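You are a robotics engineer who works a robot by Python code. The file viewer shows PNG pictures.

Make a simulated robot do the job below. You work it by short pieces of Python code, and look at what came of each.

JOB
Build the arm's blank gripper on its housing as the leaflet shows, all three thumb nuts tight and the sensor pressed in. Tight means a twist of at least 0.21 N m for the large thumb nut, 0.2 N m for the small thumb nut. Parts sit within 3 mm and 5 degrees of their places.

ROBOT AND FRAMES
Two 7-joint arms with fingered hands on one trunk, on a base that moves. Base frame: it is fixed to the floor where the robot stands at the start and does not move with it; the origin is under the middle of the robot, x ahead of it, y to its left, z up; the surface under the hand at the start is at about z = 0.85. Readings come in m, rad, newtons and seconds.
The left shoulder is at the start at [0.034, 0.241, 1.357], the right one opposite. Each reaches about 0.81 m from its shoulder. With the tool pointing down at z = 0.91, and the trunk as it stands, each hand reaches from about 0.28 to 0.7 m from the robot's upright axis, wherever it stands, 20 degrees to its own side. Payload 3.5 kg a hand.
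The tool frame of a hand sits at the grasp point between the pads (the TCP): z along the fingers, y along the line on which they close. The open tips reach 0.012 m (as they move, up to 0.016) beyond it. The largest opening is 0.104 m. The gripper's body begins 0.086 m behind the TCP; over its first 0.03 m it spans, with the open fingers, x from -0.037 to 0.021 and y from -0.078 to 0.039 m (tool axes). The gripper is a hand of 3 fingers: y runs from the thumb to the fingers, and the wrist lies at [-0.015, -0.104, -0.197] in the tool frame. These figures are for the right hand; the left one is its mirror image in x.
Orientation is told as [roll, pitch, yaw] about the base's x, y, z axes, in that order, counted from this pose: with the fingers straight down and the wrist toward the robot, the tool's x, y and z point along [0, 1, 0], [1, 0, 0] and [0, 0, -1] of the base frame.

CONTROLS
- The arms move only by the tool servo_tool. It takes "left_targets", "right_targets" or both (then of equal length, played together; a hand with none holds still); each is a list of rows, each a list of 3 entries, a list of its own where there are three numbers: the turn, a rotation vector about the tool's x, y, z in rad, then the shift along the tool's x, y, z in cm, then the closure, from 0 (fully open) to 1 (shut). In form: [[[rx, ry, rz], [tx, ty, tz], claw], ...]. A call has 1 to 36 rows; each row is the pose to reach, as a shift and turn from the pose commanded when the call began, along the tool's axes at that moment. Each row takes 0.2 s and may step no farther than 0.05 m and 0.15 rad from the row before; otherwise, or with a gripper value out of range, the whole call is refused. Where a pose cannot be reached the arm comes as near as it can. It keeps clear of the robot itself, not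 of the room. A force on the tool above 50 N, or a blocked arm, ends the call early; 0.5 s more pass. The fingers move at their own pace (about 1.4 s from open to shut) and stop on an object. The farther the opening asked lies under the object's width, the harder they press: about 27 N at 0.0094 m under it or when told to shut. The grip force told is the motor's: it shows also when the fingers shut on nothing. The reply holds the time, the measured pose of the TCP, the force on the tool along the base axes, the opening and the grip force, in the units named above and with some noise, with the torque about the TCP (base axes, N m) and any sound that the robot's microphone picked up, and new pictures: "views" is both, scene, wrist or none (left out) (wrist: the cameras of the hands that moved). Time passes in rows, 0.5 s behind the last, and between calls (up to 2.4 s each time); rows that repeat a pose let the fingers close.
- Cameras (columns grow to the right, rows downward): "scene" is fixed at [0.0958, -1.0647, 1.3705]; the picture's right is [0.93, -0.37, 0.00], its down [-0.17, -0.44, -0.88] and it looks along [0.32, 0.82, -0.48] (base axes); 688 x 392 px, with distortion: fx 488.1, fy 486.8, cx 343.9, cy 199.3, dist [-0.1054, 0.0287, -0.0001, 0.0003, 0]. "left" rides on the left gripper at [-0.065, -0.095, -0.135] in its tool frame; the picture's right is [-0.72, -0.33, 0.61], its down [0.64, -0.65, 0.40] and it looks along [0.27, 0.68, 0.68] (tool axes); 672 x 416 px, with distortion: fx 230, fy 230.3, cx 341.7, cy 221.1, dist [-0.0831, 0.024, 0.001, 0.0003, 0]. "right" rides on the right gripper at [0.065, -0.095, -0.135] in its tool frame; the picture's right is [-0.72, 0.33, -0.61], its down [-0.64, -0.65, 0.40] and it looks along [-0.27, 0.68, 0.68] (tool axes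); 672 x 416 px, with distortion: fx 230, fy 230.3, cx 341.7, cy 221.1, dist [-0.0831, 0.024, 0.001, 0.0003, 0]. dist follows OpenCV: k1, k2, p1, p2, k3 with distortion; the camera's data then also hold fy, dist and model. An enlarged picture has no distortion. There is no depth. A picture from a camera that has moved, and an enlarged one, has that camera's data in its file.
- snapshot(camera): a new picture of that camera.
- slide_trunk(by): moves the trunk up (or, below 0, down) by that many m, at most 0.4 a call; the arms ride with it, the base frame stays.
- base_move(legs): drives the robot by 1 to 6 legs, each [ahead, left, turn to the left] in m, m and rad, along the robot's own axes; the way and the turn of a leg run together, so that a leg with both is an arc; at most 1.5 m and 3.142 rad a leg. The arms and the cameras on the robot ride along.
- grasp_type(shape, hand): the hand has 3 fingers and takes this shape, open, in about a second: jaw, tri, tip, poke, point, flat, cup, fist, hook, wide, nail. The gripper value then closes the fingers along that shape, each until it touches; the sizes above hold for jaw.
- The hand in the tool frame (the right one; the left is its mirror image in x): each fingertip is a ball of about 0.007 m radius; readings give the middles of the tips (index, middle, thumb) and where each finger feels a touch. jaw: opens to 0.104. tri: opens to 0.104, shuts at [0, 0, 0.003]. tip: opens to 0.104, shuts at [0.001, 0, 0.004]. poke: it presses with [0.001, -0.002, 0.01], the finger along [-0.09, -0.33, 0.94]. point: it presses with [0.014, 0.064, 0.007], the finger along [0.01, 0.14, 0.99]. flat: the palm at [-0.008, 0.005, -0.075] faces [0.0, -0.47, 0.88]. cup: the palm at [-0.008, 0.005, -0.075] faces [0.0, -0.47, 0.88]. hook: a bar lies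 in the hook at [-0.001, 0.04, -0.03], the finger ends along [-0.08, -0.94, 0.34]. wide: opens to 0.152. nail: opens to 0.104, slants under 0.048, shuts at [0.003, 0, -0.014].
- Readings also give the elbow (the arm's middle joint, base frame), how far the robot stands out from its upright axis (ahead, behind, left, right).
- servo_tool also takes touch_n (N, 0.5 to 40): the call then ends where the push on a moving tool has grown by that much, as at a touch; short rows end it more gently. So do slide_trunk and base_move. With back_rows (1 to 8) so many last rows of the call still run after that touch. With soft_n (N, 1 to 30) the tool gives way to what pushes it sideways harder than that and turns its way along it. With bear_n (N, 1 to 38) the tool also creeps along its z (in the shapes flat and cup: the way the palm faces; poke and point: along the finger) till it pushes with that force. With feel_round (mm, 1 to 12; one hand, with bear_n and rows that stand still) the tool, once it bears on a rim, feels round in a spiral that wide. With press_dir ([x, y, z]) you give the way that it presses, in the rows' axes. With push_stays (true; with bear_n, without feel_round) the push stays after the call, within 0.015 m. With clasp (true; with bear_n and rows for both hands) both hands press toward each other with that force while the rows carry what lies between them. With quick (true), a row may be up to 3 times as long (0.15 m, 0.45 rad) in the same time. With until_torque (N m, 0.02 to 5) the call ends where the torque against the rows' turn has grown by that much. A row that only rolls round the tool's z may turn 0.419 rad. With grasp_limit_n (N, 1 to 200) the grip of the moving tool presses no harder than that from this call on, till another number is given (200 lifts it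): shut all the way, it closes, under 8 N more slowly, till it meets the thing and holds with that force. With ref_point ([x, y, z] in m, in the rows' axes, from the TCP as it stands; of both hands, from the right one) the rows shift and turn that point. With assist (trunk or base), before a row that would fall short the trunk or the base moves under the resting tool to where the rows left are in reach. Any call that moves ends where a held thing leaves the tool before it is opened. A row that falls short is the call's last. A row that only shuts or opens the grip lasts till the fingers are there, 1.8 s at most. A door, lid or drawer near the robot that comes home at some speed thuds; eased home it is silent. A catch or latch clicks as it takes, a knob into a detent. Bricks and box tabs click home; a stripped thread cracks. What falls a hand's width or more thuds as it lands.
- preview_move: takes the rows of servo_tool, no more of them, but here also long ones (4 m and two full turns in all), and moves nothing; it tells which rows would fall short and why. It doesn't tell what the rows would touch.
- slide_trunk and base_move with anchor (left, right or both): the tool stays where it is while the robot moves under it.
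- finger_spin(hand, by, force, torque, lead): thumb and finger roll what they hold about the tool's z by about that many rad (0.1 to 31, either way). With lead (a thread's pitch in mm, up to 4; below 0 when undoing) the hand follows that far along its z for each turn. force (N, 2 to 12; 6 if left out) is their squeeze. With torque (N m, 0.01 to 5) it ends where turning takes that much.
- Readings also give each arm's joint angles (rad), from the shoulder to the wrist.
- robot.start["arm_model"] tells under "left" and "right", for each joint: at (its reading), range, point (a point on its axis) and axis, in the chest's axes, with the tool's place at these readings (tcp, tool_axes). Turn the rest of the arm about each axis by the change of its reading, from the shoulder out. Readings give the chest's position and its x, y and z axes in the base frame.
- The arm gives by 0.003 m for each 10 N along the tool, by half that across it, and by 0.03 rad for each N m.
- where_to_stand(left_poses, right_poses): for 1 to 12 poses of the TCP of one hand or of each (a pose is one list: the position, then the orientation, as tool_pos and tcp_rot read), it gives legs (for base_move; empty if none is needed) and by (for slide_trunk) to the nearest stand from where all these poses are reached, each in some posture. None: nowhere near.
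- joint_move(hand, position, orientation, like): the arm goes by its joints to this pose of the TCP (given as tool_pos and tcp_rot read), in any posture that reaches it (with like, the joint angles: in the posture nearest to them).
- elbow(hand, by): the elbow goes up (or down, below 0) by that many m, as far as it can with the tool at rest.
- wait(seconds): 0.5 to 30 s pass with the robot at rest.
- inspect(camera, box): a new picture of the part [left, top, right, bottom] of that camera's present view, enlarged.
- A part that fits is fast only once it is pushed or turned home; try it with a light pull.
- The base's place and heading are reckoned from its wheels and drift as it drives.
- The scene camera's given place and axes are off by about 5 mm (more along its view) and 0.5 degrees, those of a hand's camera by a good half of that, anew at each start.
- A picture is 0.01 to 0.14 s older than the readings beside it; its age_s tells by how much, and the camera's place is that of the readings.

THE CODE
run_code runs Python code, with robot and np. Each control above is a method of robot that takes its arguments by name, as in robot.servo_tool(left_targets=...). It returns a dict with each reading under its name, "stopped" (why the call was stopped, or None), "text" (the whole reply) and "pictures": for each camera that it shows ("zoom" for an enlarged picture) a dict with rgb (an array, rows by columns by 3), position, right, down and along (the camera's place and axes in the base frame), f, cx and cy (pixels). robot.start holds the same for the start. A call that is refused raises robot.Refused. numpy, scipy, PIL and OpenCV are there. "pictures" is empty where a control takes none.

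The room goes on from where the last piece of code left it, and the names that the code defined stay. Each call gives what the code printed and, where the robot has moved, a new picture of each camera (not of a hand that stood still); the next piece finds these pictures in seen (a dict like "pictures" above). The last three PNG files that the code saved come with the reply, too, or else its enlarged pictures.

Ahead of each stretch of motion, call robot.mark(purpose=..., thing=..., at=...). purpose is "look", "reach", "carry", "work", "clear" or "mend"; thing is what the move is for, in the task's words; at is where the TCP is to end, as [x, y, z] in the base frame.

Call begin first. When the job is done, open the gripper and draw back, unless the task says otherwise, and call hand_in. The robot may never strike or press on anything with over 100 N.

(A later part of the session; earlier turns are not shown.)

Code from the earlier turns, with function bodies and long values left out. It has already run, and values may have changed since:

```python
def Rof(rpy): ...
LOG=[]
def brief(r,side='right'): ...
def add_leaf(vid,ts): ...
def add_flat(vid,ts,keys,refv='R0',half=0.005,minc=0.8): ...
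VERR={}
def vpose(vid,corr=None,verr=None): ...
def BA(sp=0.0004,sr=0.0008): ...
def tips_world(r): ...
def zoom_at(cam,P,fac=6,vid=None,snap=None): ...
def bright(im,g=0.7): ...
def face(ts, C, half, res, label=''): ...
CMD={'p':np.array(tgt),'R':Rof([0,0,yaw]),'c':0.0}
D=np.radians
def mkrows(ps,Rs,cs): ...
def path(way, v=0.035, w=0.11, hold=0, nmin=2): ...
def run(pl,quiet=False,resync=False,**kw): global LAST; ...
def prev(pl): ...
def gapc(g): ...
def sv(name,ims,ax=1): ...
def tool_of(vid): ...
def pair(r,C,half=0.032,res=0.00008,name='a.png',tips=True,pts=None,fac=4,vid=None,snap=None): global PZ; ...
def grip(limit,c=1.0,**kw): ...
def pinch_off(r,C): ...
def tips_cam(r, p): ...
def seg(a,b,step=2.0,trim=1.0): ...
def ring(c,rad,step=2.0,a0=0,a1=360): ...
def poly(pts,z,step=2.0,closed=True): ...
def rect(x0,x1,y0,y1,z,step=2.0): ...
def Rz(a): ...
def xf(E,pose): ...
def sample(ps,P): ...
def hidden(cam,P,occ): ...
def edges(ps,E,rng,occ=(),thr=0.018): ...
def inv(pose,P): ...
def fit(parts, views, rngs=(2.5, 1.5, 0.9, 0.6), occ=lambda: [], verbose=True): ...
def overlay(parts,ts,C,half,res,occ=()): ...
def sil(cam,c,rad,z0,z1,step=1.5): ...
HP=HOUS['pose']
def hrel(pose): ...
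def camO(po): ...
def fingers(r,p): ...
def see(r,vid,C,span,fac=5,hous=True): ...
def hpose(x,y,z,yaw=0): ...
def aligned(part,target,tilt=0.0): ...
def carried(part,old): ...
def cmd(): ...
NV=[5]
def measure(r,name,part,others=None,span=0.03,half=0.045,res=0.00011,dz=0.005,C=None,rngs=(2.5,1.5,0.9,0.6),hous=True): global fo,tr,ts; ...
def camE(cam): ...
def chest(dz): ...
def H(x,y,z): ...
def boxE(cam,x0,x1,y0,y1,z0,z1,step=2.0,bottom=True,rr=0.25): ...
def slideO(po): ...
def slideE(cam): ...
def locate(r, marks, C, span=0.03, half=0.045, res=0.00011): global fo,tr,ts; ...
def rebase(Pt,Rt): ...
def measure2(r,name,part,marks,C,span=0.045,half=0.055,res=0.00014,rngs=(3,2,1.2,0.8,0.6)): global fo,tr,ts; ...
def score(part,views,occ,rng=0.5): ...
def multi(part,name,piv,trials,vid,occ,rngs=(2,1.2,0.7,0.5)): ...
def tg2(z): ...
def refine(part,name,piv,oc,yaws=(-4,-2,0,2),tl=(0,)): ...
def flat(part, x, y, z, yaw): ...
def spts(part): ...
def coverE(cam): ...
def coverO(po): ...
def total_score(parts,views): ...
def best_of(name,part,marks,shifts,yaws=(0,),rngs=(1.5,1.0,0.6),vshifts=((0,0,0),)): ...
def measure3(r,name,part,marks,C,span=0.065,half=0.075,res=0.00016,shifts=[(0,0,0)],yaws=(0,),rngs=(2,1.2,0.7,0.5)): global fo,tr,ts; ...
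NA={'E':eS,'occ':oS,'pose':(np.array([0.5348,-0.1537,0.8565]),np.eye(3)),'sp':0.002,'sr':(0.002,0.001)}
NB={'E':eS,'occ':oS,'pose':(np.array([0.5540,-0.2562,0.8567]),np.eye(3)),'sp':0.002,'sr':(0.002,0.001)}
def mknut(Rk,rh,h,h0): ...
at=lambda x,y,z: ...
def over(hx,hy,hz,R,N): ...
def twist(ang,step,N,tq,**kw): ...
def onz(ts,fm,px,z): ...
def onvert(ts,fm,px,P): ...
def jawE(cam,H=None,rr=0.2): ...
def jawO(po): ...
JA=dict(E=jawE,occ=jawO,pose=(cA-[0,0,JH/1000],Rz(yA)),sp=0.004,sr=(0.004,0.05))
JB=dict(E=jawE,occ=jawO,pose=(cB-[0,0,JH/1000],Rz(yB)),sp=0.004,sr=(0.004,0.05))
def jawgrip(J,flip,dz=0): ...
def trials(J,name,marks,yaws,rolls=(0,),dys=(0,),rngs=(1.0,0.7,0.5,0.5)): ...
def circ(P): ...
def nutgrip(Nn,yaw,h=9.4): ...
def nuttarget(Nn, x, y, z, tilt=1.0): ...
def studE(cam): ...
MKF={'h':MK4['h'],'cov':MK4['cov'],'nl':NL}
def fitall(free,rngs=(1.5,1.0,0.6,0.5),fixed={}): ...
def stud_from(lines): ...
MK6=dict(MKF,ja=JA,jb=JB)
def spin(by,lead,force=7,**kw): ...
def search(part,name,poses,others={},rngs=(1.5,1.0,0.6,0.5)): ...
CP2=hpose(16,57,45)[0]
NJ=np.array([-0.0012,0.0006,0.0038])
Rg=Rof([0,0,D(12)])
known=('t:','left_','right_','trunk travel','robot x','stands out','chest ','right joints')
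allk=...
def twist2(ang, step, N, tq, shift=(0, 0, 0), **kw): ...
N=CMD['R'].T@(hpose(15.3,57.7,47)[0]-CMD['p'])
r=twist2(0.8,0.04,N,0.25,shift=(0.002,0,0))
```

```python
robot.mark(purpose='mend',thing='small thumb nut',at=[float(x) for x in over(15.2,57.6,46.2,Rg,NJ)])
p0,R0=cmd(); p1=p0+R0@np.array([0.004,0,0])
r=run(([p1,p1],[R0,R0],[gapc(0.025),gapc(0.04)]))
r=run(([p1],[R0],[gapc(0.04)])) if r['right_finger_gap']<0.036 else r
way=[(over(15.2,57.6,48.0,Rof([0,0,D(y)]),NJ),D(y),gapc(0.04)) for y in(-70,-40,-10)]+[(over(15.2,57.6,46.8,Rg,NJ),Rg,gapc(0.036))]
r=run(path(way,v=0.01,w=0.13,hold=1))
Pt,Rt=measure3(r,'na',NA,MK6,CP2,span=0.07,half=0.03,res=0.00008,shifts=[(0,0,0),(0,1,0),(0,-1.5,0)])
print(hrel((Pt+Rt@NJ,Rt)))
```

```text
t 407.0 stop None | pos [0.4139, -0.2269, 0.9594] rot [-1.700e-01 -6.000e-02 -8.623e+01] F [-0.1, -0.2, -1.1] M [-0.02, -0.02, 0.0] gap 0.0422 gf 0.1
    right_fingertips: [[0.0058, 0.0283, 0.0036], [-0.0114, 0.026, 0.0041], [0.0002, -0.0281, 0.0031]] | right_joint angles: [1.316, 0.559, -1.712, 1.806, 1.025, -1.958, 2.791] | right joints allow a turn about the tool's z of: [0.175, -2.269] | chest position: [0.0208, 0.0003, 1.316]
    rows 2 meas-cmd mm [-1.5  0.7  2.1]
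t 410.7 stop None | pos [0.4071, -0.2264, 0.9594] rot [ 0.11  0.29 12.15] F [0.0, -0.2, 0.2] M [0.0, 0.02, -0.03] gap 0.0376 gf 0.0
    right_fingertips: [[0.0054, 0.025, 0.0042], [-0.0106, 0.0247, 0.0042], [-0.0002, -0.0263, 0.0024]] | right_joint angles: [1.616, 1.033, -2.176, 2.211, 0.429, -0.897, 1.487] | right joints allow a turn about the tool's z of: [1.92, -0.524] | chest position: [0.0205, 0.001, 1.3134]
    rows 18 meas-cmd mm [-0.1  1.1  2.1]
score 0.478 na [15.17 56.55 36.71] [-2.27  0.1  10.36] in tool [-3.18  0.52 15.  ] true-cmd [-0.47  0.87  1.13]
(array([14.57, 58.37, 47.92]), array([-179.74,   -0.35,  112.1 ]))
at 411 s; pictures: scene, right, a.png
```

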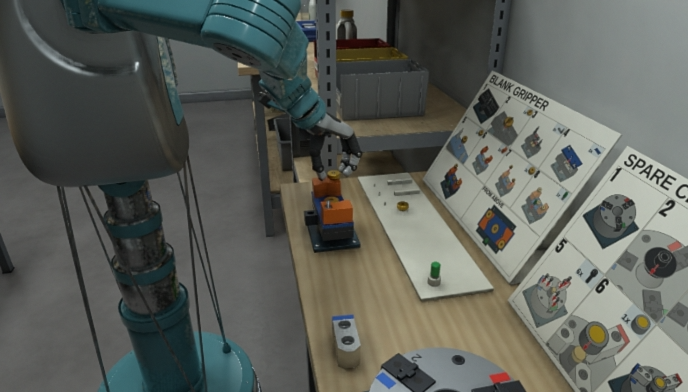

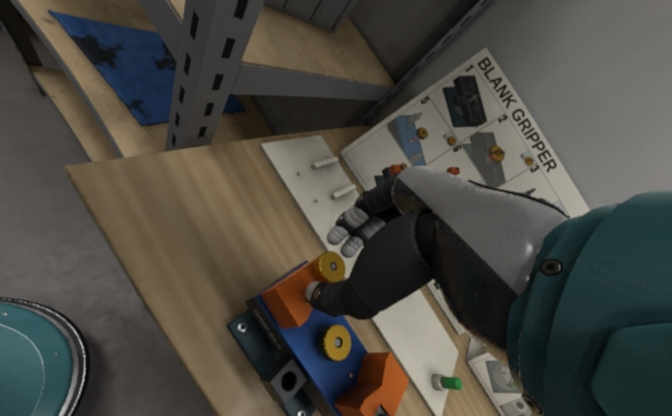

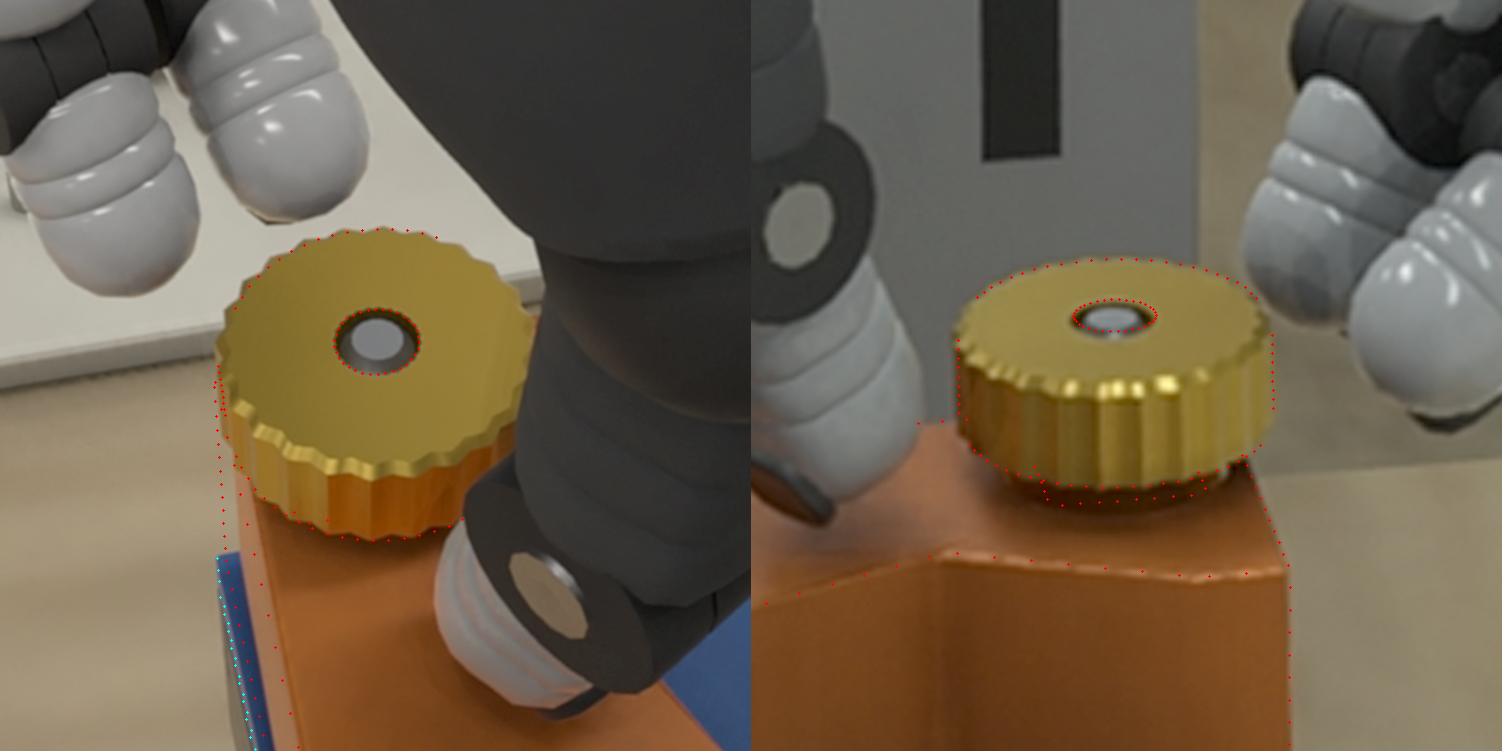

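```python
rebase(Pt,Rt)
NJ=np.array([0.0002,0.0006,0.0038])
tgt=over(15.15,56.5,46.2,Rg,NJ)
robot.mark(purpose='work',thing='small thumb nut',at=[float(x) for x in tgt])
r=run(([0.5*(tgt+Pt),tgt,tgt],[Rg]*3,[gapc(0.032),gapc(0.028),gapc(0.028)]),grasp_limit_n=22)
def stroke(ang,n,N,tq,g=0.008,**kw):
    p0,R0=cmd(); c=p0+R0@N; ps=[p0];Rs=[R0]
    for i in range(1,n+1):
        dR=Rz(-ang*i/n); ps.append(c+dR@(p0-c)); Rs.append(dR@R0)
    return run((ps,Rs,[gapc(g)]*(n+1)),until_torque=tq,**kw)
Pt,Rt=measure3(r,'na',NA,MK6,CP2,span=0.07,half=0.03,res=0.00008,shifts=[(0,0,0)])
print(hrel((Pt+Rt@NJ,Rt)))
```

```text
t 411.8 stop None | pos [0.4066, -0.2284, 0.9559] rot [ 0.11  0.17 12.66] F [-1.3, 0.0, 1.2] M [0.04, -0.03, 0.01] gap 0.0275 gf 0.1
    right_fingertips: [[0.0054, 0.0178, 0.0027], [-0.0112, 0.0178, 0.0019], [0.0009, -0.0142, 0.0006]] | right_touch: [[0.0027, 0.0142, 0.0032], [-0.009, 0.0131, 0.0021], [0.0005, -0.0106, 0.0021]] | right_joint angles: [1.611, 1.04, -2.182, 2.206, 0.422, -0.88, 1.475] | right joints allow a turn about the tool's z of: [1.92, -0.524] | chest position: [0.0202, 0.0011, 1.3134]
    rows 3 meas-cmd mm [-0.7  1.5 -0.8]
score 0.459 na [16.17 55.51 37.11] [-2.22  2.6  10.37] in tool [-2.2   2.48 12.7 ] true-cmd [-1.46  0.66 -0.16]
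(array([13.58, 56.92, 46.05]), array([-179.8 ,   -0.57,  112.79]))
at 412 s; pictures: scene, right, a.png
```

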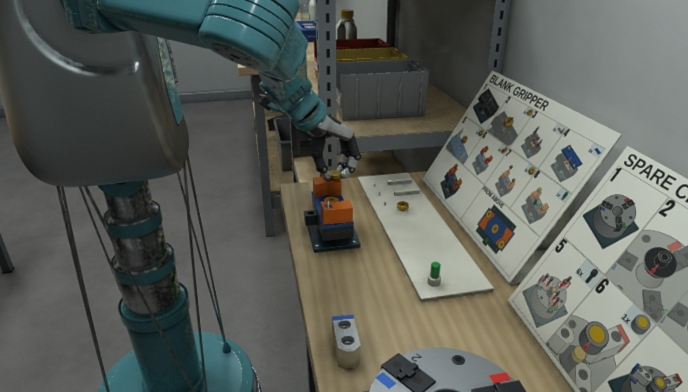

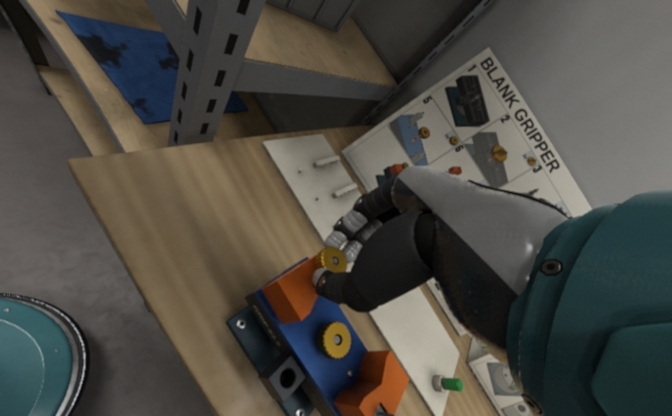

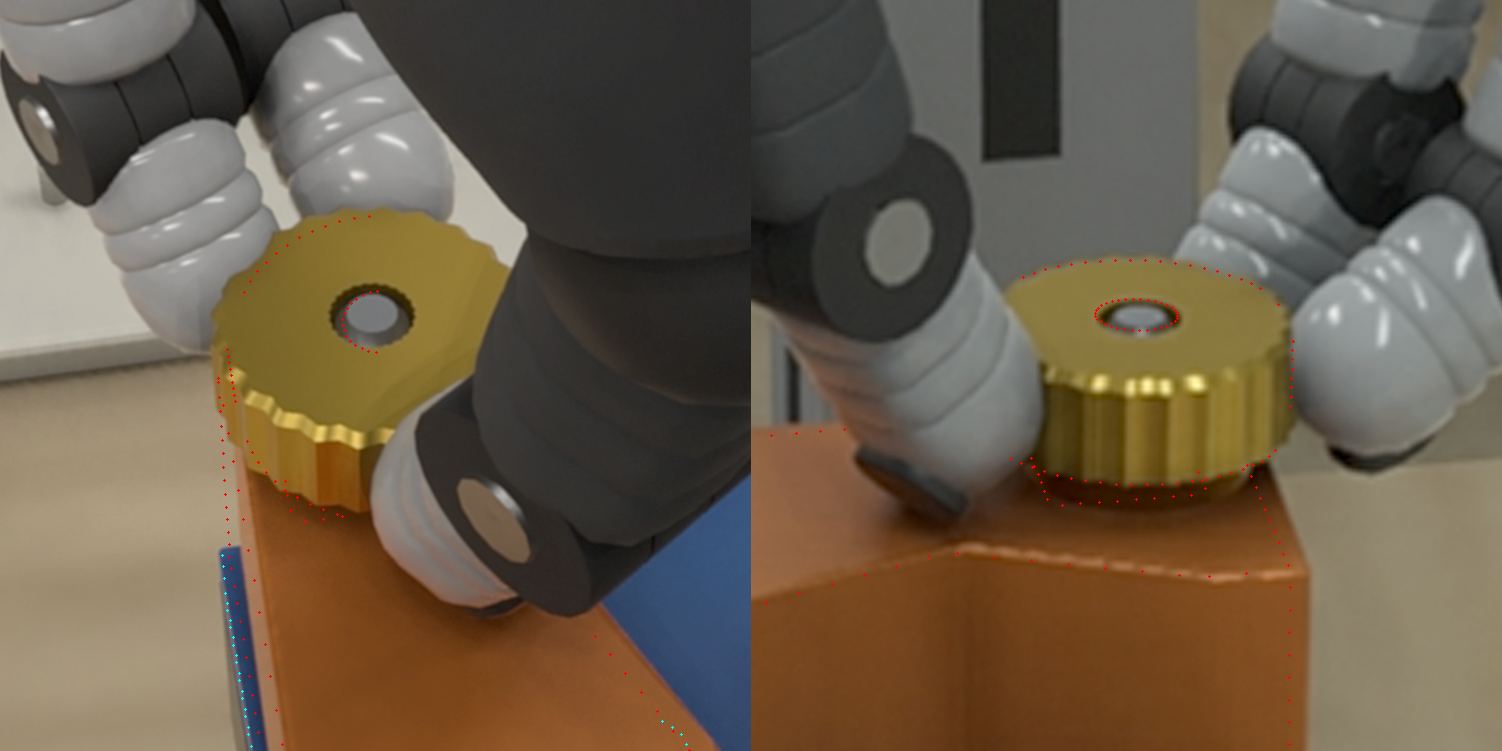

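```python
p0,R0=cmd()
def stroke(ang,n,N,tq,g=0.008,pre=(0,0,0),**kw):
    p0,R0=cmd(); p1=p0+R0@np.array(pre); c=p1+R0@N
    ps=[p1]*3;Rs=[R0]*3
    for i in range(1,n+1):
        dR=Rz(-ang*i/n); ps.append(c+dR@(p1-c)); Rs.append(dR@R0)
    return run((ps,Rs,[gapc(g)]*len(ps)),until_torque=tq,**kw)
r=stroke(0.96,8,np.array([0,0.0006,0.0038]),0.26,pre=(-0.0005,0.001,0))
pair(r,hpose(15.3,57,45)[0],half=0.03,res=0.00009)
```

```text
t 415.5 stop stopped in row 11 (right hand): the torque grew by the amount asked; the commanded pose is now the measured one | pos [0.4058, -0.2311, 0.957] rot [ -0.29  -0.17 -41.02] F [-1.8, -0.6, -0.8] M [-0.01, -0.02, 0.28] gap 0.0193 gf 22.3
    right_fingertips: [[0.0066, 0.0168, 0.0035], [-0.0101, 0.0143, 0.0014], [-0.0027, -0.0146, 0.0025]] | right_touch: [[0.0049, 0.0137, 0.003], [-0.0058, 0.0101, 0.0014], [0.0003, -0.0103, 0.0026]] | right_joint angles: [1.408, 0.761, -1.929, 2.145, 0.634, -1.655, 2.26] | right joints allow a turn about the tool's z of: [1.047, -1.571] | chest position: [0.0198, -0.0003, 1.3151] | stopped in row 11 (right hand): the torque grew by the amount asked; the commanded pose is now the measured one
    rows 11 meas-cmd mm [-2.7 -1.4  0.3]
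at 416 s; pictures: scene, right, a.png
```

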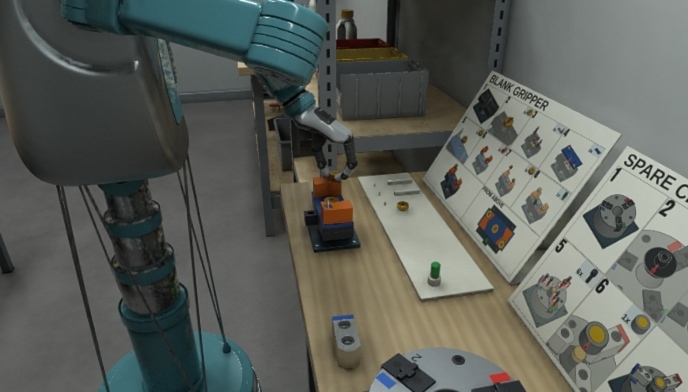

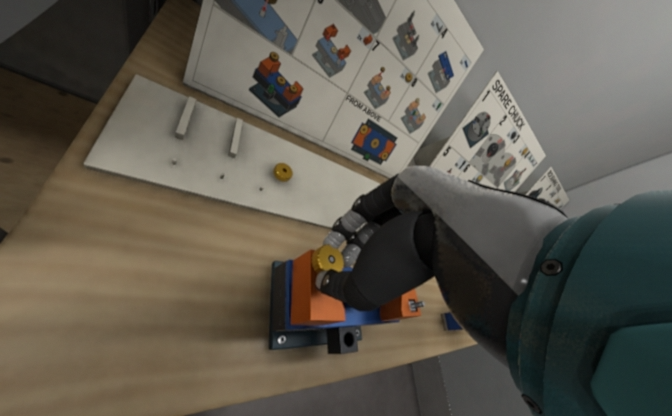

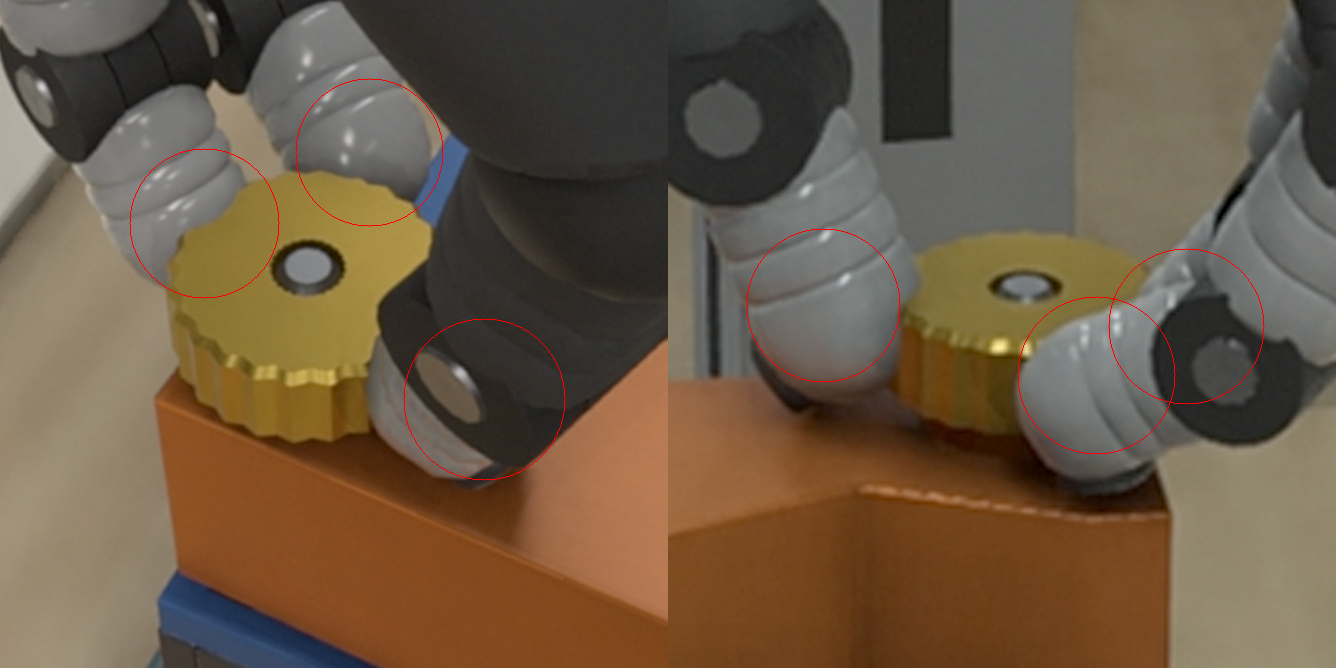

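```python
r=robot.wait(seconds=0.5); brief(r); print([l for l in r['text'].split('\n') if 'right_mean' in l or 'touch' in l])
NV[0]+=1; vid='R%d'%NV[0]; tr,ts,fo=see(r,vid,hpose(0,0,25)[0],0.085)
VERR[vid]=np.array([0,0,-0.002,0,-0.0006,-0.0004])
def relocate():
    vid='R%d'%NV[0]; best=None; v0=VERR[vid].copy(); oc=lambda:fo+jawO(JA['pose'])+jawO(JB['pose'])
    parts={k:dict(v,sp=None) for k,v in MKF.items()}
    for dv in [(0,0,0),(1.2,0,0),(0,-1.2,0),(-1,1,0),(0,0,1.5)]:
        VERR[vid]=v0+np.r_[0,0,0,np.array(dv)/1000]
        fit(parts,{vid:(tr,True)},occ=oc,rngs=(2,1.2,0.7,0.5),verbose=False); sc=total_score(parts,(tr,))
        if best is None or sc>best[0]: best=(sc,VERR[vid].copy())
    VERR[vid]=best[1]; return tool_of(vid)
Pt,Rt=relocate()
search(NA,'na',[(hpose(16,y,36.7)[0],Rz(0)) for y in (55,56.5,58)])
search(JB,'jb',[hpose(16,y,8.2,180) for y in (55,56.5,58)],{'na':NA})
search(JA,'ja',[hpose(-16,-y,8.2,0) for y in (55,56.5,58)])
(Pt,Rt),parts=fitall(dict(ja=JA,jb=JB,na=NA),rngs=(0.8,0.5))
sv('a.png',[overlay(parts,t,hpose(0,10,25)[0],0.08,0.0002,fo) for t in (tr,ts)])
```

```text
t 416.0 stop None | pos [0.4045, -0.2312, 0.9574] rot [ -0.4   -0.11 -41.08] F [-5.2, -2.2, 0.7] M [0.0, -0.01, 0.25] gap 0.0196 gf 22.3
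['right_mean force: [-2.83, -2.16, 0.23]', 'right_touch: [[0.0037, 0.0139, 0.0033], [-0.0051, 0.0102, 0.0019], [0.0021, -0.0091, 0.0021]]']
na score 0.82 [17.64 56.14 36.41] [ 0.24  0.43 10.34]
jb score 0.68 [16.41 57.48  8.04] [ -1.66  -1.81 177.31]
ja score 0.70 [-16.65 -60.66  10.66] [1.43 1.81 0.57]
  R69/h n=109 in=84; R69/cov n=93 in=83; R69/jb n=100 in=82; R69/na n=76 in=65; S0/ja n=141 in=117; S0/jb n=92 in=64; S0/na n=36 in=28
  view R69 err mm [ 0.92  0.88 -0.61] mrad [-1.   0.1 -1.2]
ja [-16.86 -61.69  11.24] [1.39 1.87 0.53]
jb [16.38 57.45  7.95] [ -1.54  -1.9  177.25]
na [17.57 56.23 36.33] [ 0.29  0.44 10.34]
at 416 s; pictures: scene, a.png
```

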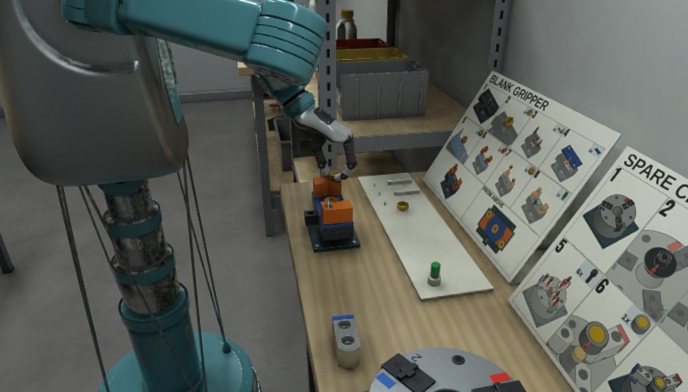

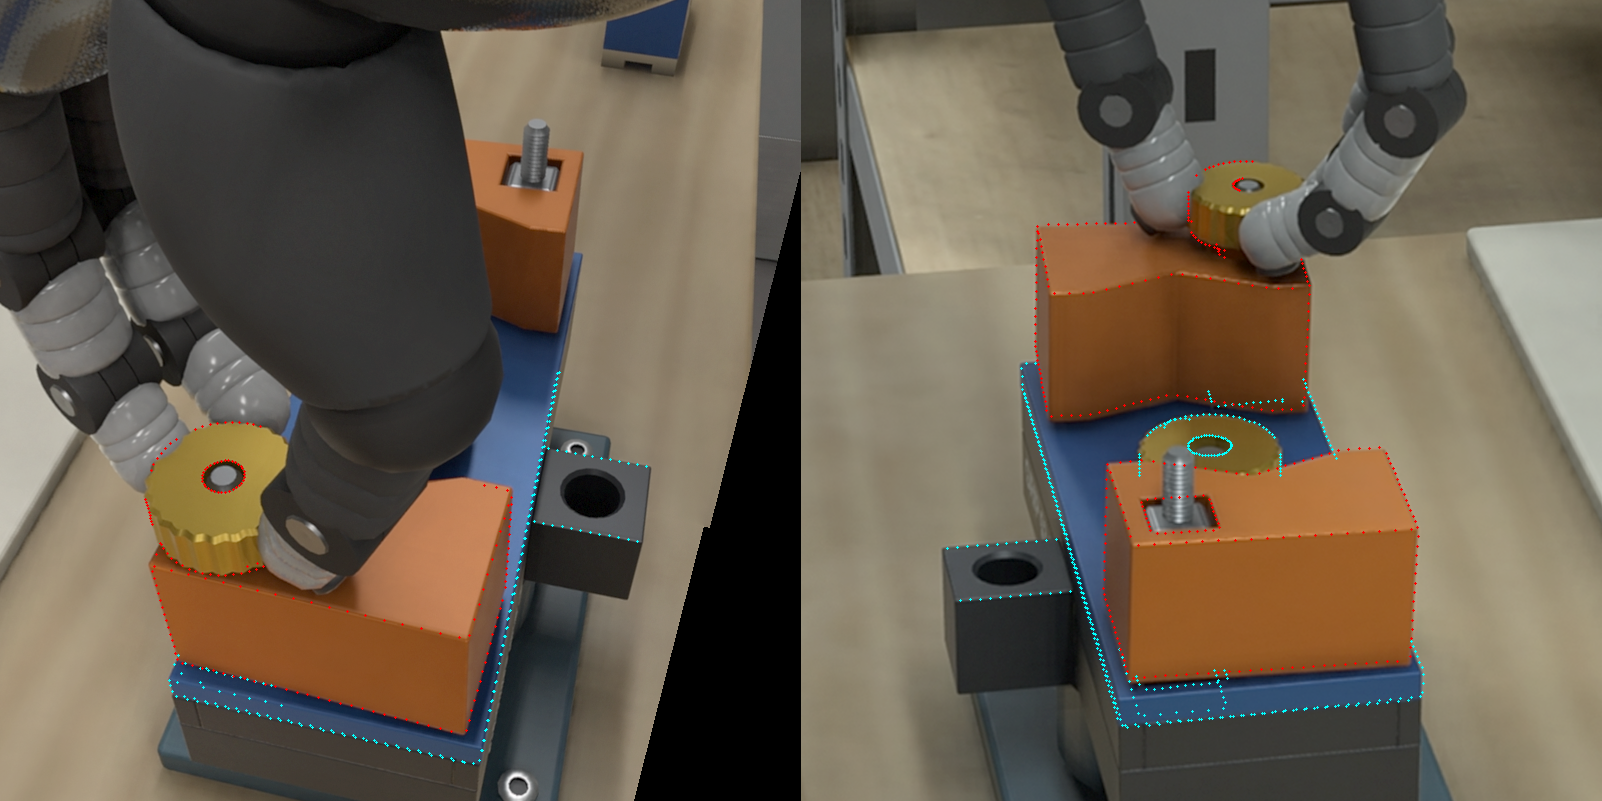

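```python
JA['pose']=hpose(-16.13,-57.0,8.4,0.5)
CMD['p']=np.array(r['right_tool_pos']); CMD['R']=Rof(r['right_tcp_rot'])
p0,R0=cmd(); gN,RN=nutgrip(NB,-3,9.0)
robot.mark(purpose='clear',thing='small thumb nut',at=[float(p0[0]),float(p0[1]),0.985])
r=run(([p0],[R0],[gapc(0.05)]))
robot.mark(purpose='reach',thing='second small thumb nut',at=[float(x) for x in gN])
pl=path([(p0+[0,0,0.018],None,gapc(0.06)),(p0+[0.03,-0.004,0.03],D(-30),gapc(0.07)),(gN+[-0.03,0.004,0.085],D(-6),gapc(0.09)),(gN+[0,0,0.035],RN,0)],v=0.03,w=0.12)
for p,R in zip(pl[0],pl[1]): print(inv(HP,p+R@np.array([0,-0.05,0.011])).round(3)*1000,end=' ')
prev(pl)
```

```text
t 418.2 stop None | pos [0.4049, -0.2309, 0.9571] rot [ -0.46  -0.11 -40.62] F [0.2, -0.5, -0.3] M [0.01, -0.01, 0.03] gap 0.0491 gf 0.0
    right_mean force: [-0.56, -0.41, -0.14] | right_fingertips: [[0.0055, 0.0319, 0.0036], [-0.0106, 0.0324, 0.0033], [-0.0002, -0.0337, 0.0033]] | right_joint angles: [1.408, 0.766, -1.93, 2.152, 0.628, -1.656, 2.258] | right joints allow a turn about the tool's z of: [1.047, -1.571] | chest position: [0.0202, -0.0001, 1.3151]
    rows 1 meas-cmd mm [ 0.4  0.3 -0.3]
[-31.  80.  48.] [-29.  79.  62.] [-11.  74.  69.] [10. 69. 68.] [36. 61. 61.] [62. 55. 49.] [84. 51. 36.] [101.  50.  15.] [111.  50.  -6.] [114.  50. -14.] preview: every row is in reach | right fingertips at the last pose, as now bent (base frame): [[0.589, -0.252, 0.899], [0.588, -0.269, 0.899], [0.523, -0.254, 0.9]]
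at 418 s; pictures: scene, right
```

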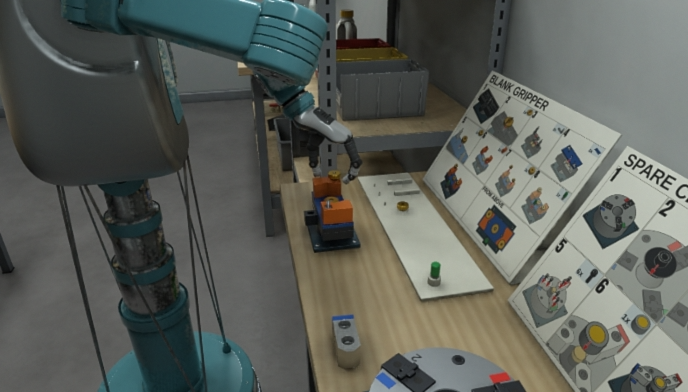

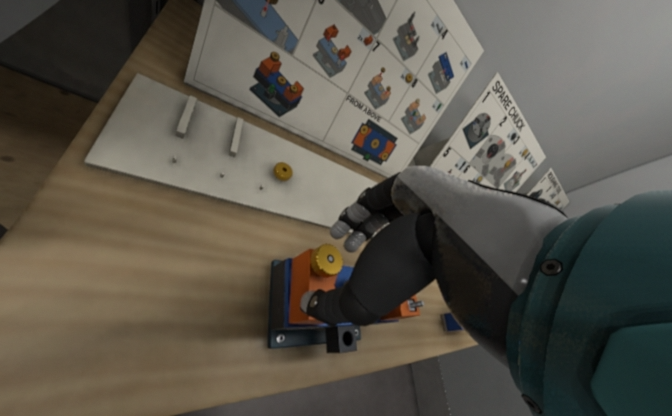

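```python
r=run(pl)
r=robot.grasp_type(shape='tip',hand='right'); brief(r); CMD['c']=0
Pt,Rt=locate(r,{'nb':NB},NB['pose'][0]+[0,0,0.005],span=0.04,half=0.045,res=0.00012)
```

```text
t 420.6 stop None | pos [0.5561, -0.2559, 0.9022] rot [ 0.06  0.   -3.5 ] F [-0.2, -0.7, -0.3] M [-0.02, 0.02, 0.02] gap 0.1024 gf 0.0
    right_fingertips: [[0.0065, 0.0578, 0.0026], [-0.011, 0.0583, 0.0039], [-0.0003, -0.06, 0.0029]] | right_joint angles: [1.408, 0.728, -1.974, 1.499, 0.649, -0.745, 1.419] | right joints allow a turn about the tool's z of: [1.745, -0.524] | chest position: [0.0205, 0.0001, 1.3154]
    rows 10 meas-cmd mm [ 2.2  0.7 -1.8]
t 421.5 stop None | pos [0.556, -0.2559, 0.9025] rot [ 0.06 -0.11 -3.5 ] F [0.4, 0.4, -0.2] M [-0.02, -0.02, 0.0] gap 0.0957 gf 0.2
  R70/nb n=103 in=92
  view R70 err mm [ 0.01 -0.76  0.88] mrad [-0.2 -0.1 -0.1]
tool true [ 0.5558 -0.256   0.9029] [ 0.05 -0.11 -3.62] true-cmd [ 1.85  0.57 -1.06]
at 423 s; pictures: scene, right, a.png
```

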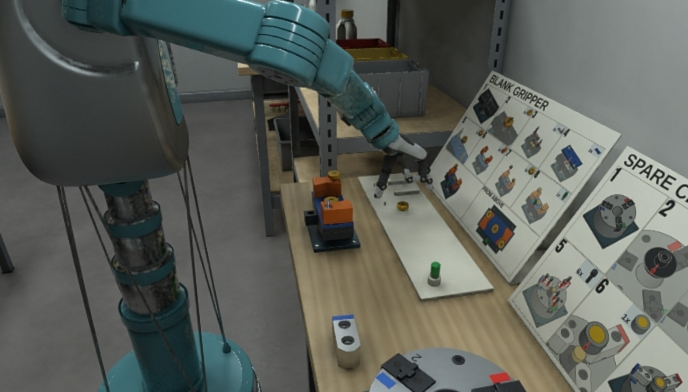

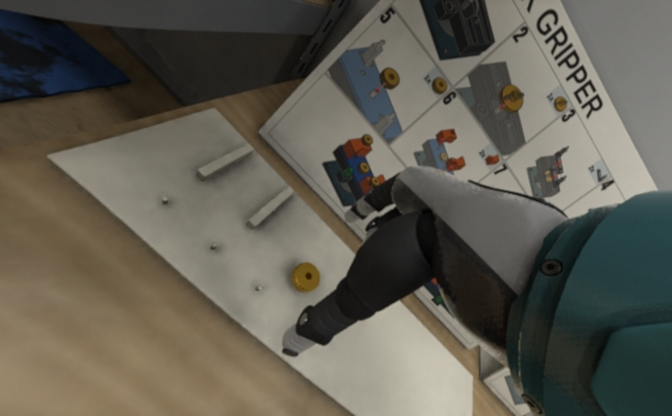

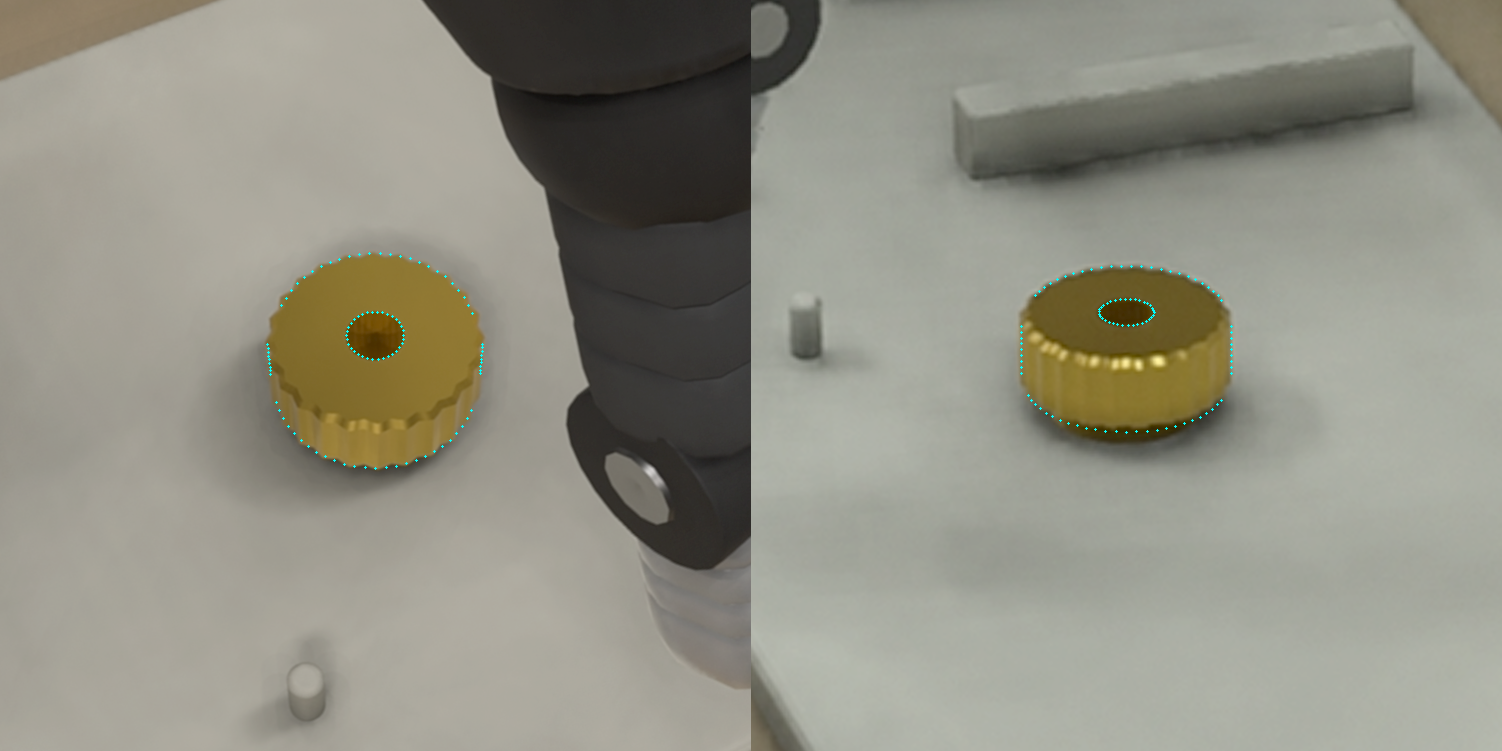

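```python
rebase(Pt,Rt); gN,RN=nutgrip(NB,-3,9.3); gN=gN-RN@np.array([-0.0005,0.0007,0])
pl=path([(gN+[0,0,0.016],RN,gapc(0.048)),(gN,RN,gapc(0.038))],v=0.012,hold=1)
r=run(pl,grasp_limit_n=7)
Pt,Rt=locate(r,{'nb':NB},NB['pose'][0]+[0,0,0.008],span=0.03,half=0.032,res=0.00009)
print('nut in tool',(Rt.T@(NB['pose'][0]-Pt)*1000).round(2))
```

```text
t 427.5 stop None | pos [0.5543, -0.2565, 0.8707] rot [-0.06 -0.06 -2.98] F [-0.3, -0.3, 1.6] M [-0.02, 0.06, 0.0] gap 0.0377 gf 6.3
    right_fingertips: [[0.0005, 0.0223, 0.0022], [-0.0086, -0.0032, -0.0479], [0.0, -0.0258, 0.0035]] | right_touch: [-, -, [0.0042, -0.0301, 0.0116]] | right_joint angles: [1.333, 0.686, -1.981, 1.408, 0.581, -0.681, 1.463] | right joints allow a turn about the tool's z of: [1.571, -0.524] | chest position: [0.0194, 0.0001, 1.3171]
    rows 8 meas-cmd mm [ 1.  -0.4  1.4]
  R71/nb n=80 in=79
  view R71 err mm [-1.39 -1.11  0.44] mrad [-0.4  0.2 -0.3]
tool true [ 0.5532 -0.2562  0.8705] [ 0.02 -0.03 -2.99] true-cmd [-0.11 -0.16  1.17]
nut in tool [ 0.16  1.3  14.27]
at 427 s; pictures: scene, right, a.png
```

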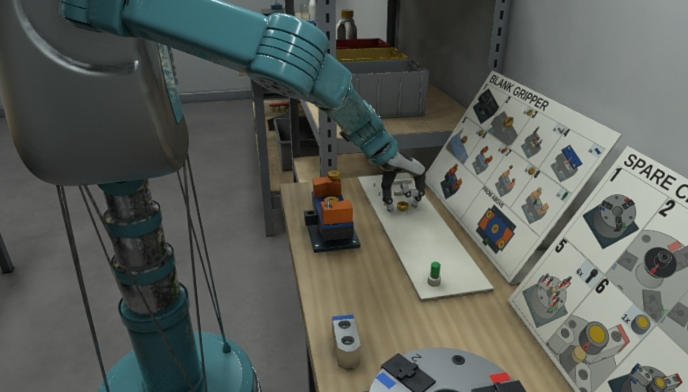

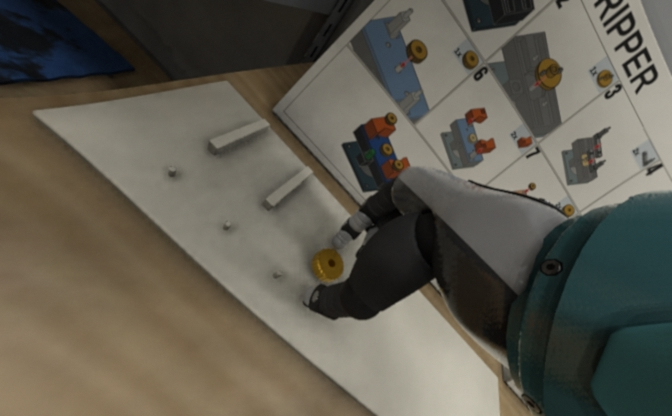

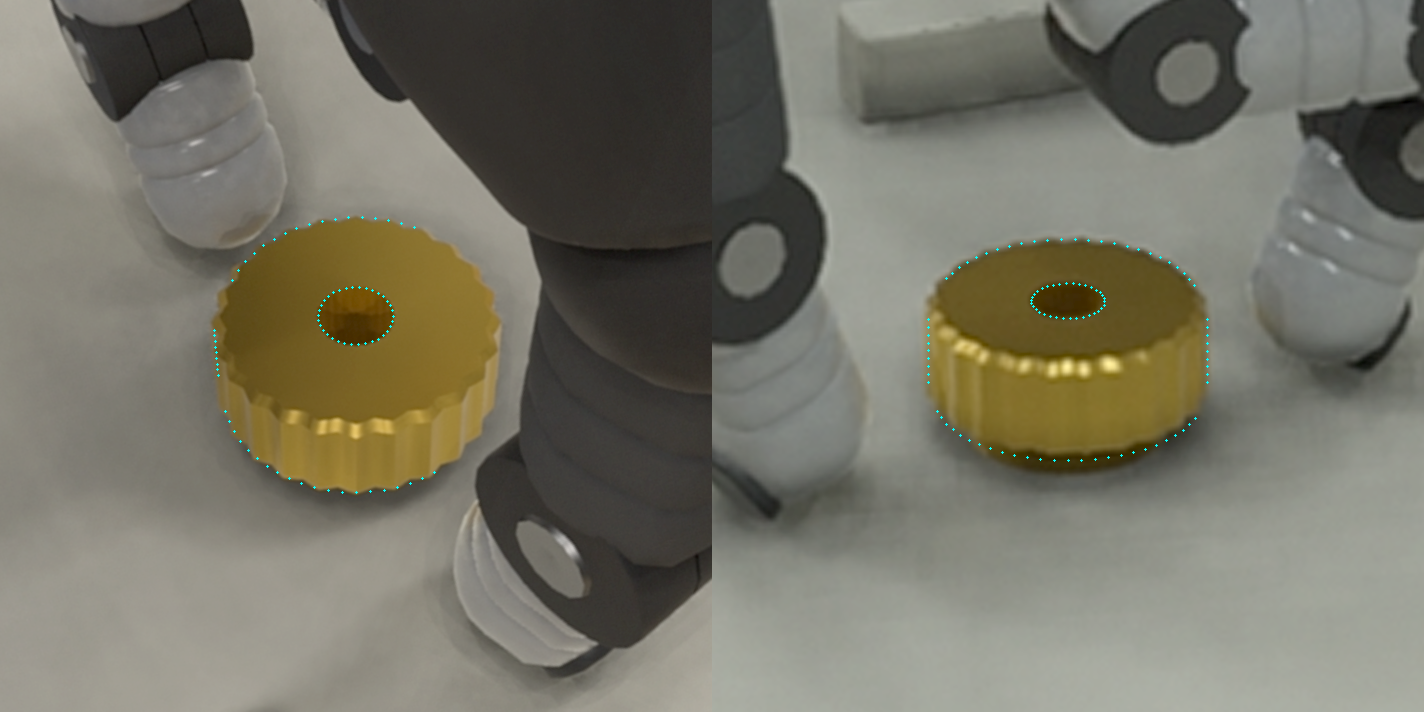

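```python
r=grip(7)
print(r['right_touch'])
NB['sp']=0.004; NB['sr']=(0.05,0.001)
Pt,Rt=measure3(r,'nb',NB,{},NB['pose'][0]+[0,0,0.008],span=0.03,half=0.032,res=0.00009)
```

```text
t 428.4 stop None | pos [0.5541, -0.2563, 0.8703] rot [-0.06  0.06 -2.98] F [-0.4, 0.5, 2.7] M [-0.04, 0.04, 0.01] gap 0.0265 gf 7.2
    right_mean force: [-0.26, 0.38, 2.2] | right_fingertips: [[0.0003, 0.0163, 0.0034], [-0.0091, -0.004, -0.0576], [0.0007, -0.0201, 0.0021]] | right_touch: [[-0.0005, 0.0107, 0.0032], -, [0.0031, -0.016, 0.0048]] | right_joint angles: [1.332, 0.686, -1.981, 1.408, 0.581, -0.681, 1.463] | right joints allow a turn about the tool's z of: [1.571, -0.524] | chest position: [0.0193, 0.0001, 1.3171]
    rows 1 meas-cmd mm [ 0.8 -0.2  1. ]
[[-0.0005, 0.0107, 0.0032], None, [0.0031, -0.016, 0.0048]]
score 0.854 nb [162.86  58.1  -51.55] [-0.56 -0.13 10.34] in tool [-0.09  0.18 13.72] true-cmd [ 0.16  1.38 -0.07]
at 428 s; pictures: scene, right, a.png
```

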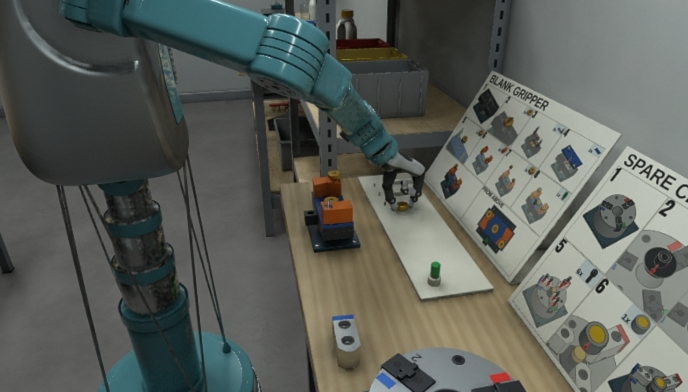

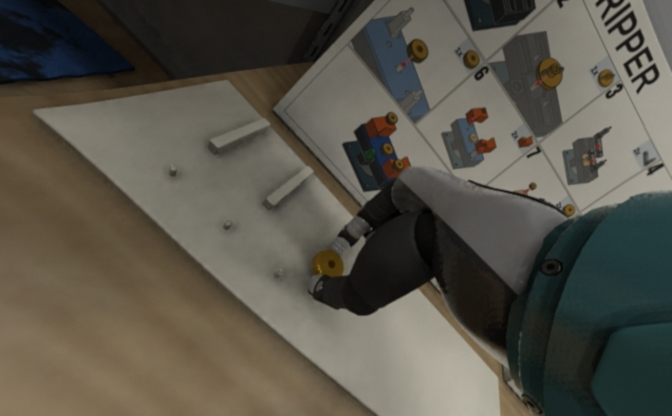

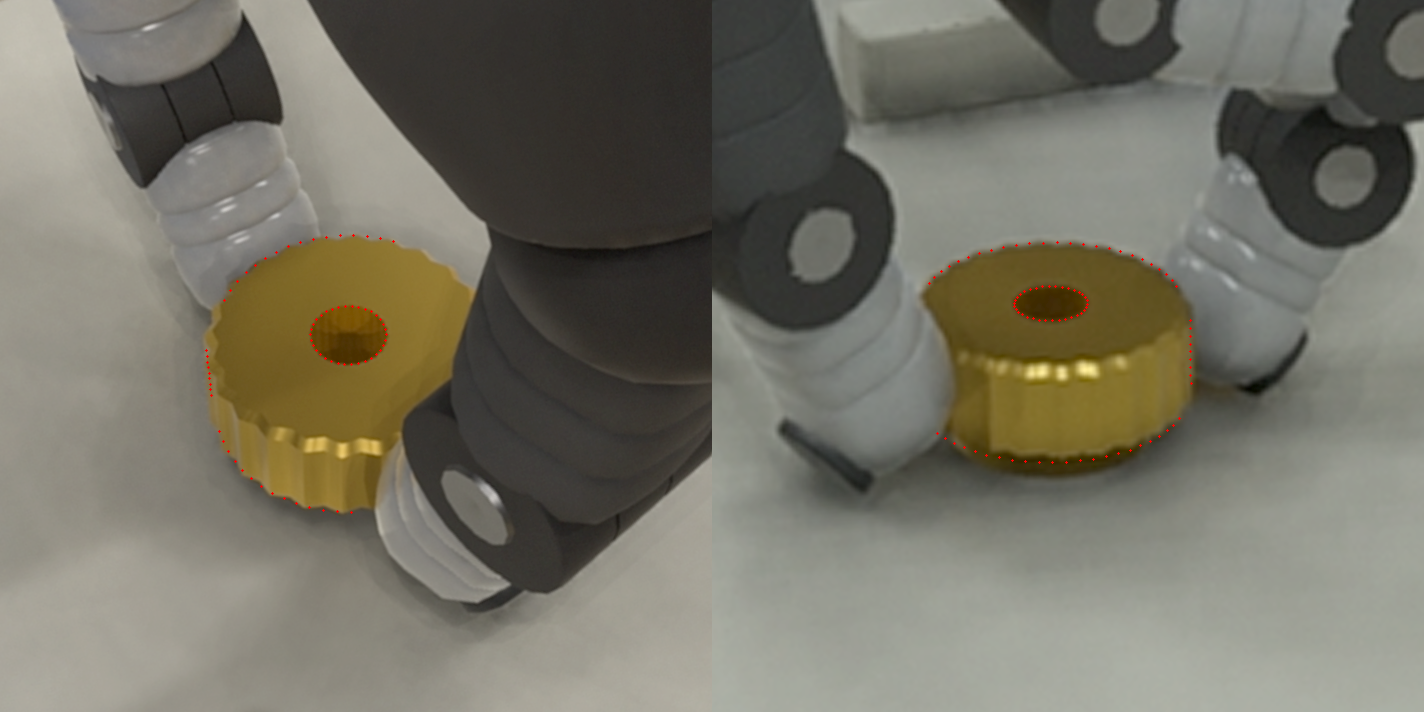

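```python
rel=(Rt.T@(NB['pose'][0]-Pt)+[0,0.001,0.0006],Rt.T@NB['pose'][1])
rebase(np.array(r['right_tool_pos']),Rof(r['right_tcp_rot'])); old=cmd(); NB['pose']=(old[0]+old[1]@rel[0],old[1]@rel[1])
tp,tR=nuttarget(NB,-16.1,-57.0,55,0.0)
robot.mark(purpose='carry',thing='second small thumb nut',at=[float(x) for x in tp-[0,0,0.015]])
p0=CMD['p'].copy(); pre=[p0+[0,0,z] for z in(0.0012,0.003,0.006)]
sv_=CMD['p'].copy(); CMD['p']=pre[-1]
pl=path([(p0+[-0.015,-0.007,0.05],None,1),(tp+[0.085,0.03,0.008],tR,1),(tp+[0.01,0.004,0.007],tR,1),(tp,tR,1)],v=0.03,hold=1); CMD['p']=sv_
pl=(pre+pl[0],[CMD['R']]*3+pl[1],[1]*3+pl[2])
for p,R in zip(pl[0],pl[1]): print((inv(HP,p+R@rel[0])*1000).round(0),end=' ')
r=run(pl); NB['pose']=carried(NB['pose'],old)
CP1=hpose(-16,-57,48)[0]
NV[0]+=1; vid='R%d'%NV[0]; tr,ts,fo=see(r,vid,CP1,0.07); VERR[vid]=np.array([0,0,-0.002,0,-0.0006,-0.0004])
Pt,Rt=relocate()
NB['pose']=(Pt+Rt@rel[0],Rt@rel[1])
search(NB,'nb',[(NB['pose'][0]+np.array(d)/1000,NB['pose'][1]) for d in((0,0,0),(1,0,0),(-1,0,0),(0,0,-1),(0,0,1))])
search(JA,'ja',[hpose(-16,-y,8.2,0) for y in (55,56.5,58)],{'nb':NB})
(Pt,Rt),parts=fitall(dict(ja=JA,jb=JB,na=NA,nb=NB),rngs=(1.0,0.6,0.5))
print('in tool',(Rt.T@(NB['pose'][0]-Pt)*1000).round(2))
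sv('a.png',[overlay(parts,t,CP1,0.03,0.00008,fo) for t in (tr,ts)])
```

```text
[165.  57. -50.] [165.  57. -48.] [165.  57. -45.] [164.  56. -38.] [158.  52. -18.] [149.  45.   3.] [134.  35.  22.] [115.  22.  40.] [94.  8. 54.] [72. -6. 62.] [ 50. -19.  63.] [ 25. -33.  63.] [  2. -46.  62.] [-12. -55.  59.] [-16. -57.  55.] [-16. -57.  55.] t 431.8 stop None | pos [0.3557, -0.336, 0.9755] rot [ 0.11  0.11 -3.04] F [-1.6, -0.5, -0.3] M [-0.01, -0.01, 0.0] gap 0.0218 gf 7.4
    right_fingertips: [[-0.0002, 0.0152, 0.0025], [-0.0091, -0.0036, -0.0591], [0.0005, -0.0202, 0.0031]] | right_touch: [[-0.0012, 0.0095, 0.003], -, [0.0004, -0.0139, 0.003]] | right_joint angles: [1.482, 1.482, -2.042, 2.353, 0.4, -0.92, 1.396] | right joints allow a turn about the tool's z of: [1.745, -0.524] | chest position: [0.0191, -0.0011, 1.3179]
    rows 16 meas-cmd mm [ 0.2 -0.5 -0.7]
nb score 0.78 [-17.46 -57.76  54.55] [-1.2  -0.53 10.32]
ja score 0.68 [-16.12 -56.92   8.61] [0.15 1.92 0.45]
  R73/h n=96 in=71; R73/cov n=163 in=153; R73/nl n=116 in=86; R73/ja n=105 in=67; R73/jb n=98 in=82; R73/na n=103 in=89; R73/nb n=71 in=62; S0/ja n=140 in=100; S0/jb n=27 in=21; S0/na n=3 in=3; S0/nb n=71 in=64
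  view R73 err mm [ 0.15 -0.12 -0.06] mrad [ 0.1 -4.2  0.7]
ja [-16.14 -56.85   8.57] [0.16 1.98 0.52]
jb [16.7  56.21  8.78] [ -0.7    1.06 176.69]
na [15.84 55.84 36.49] [-0.22  0.57 10.34]
nb [-17.48 -57.65  54.48] [-1.29 -0.47 10.32]
in tool [-0.29 -1.1  13.82]
at 432 s; pictures: scene, right, a.png
```

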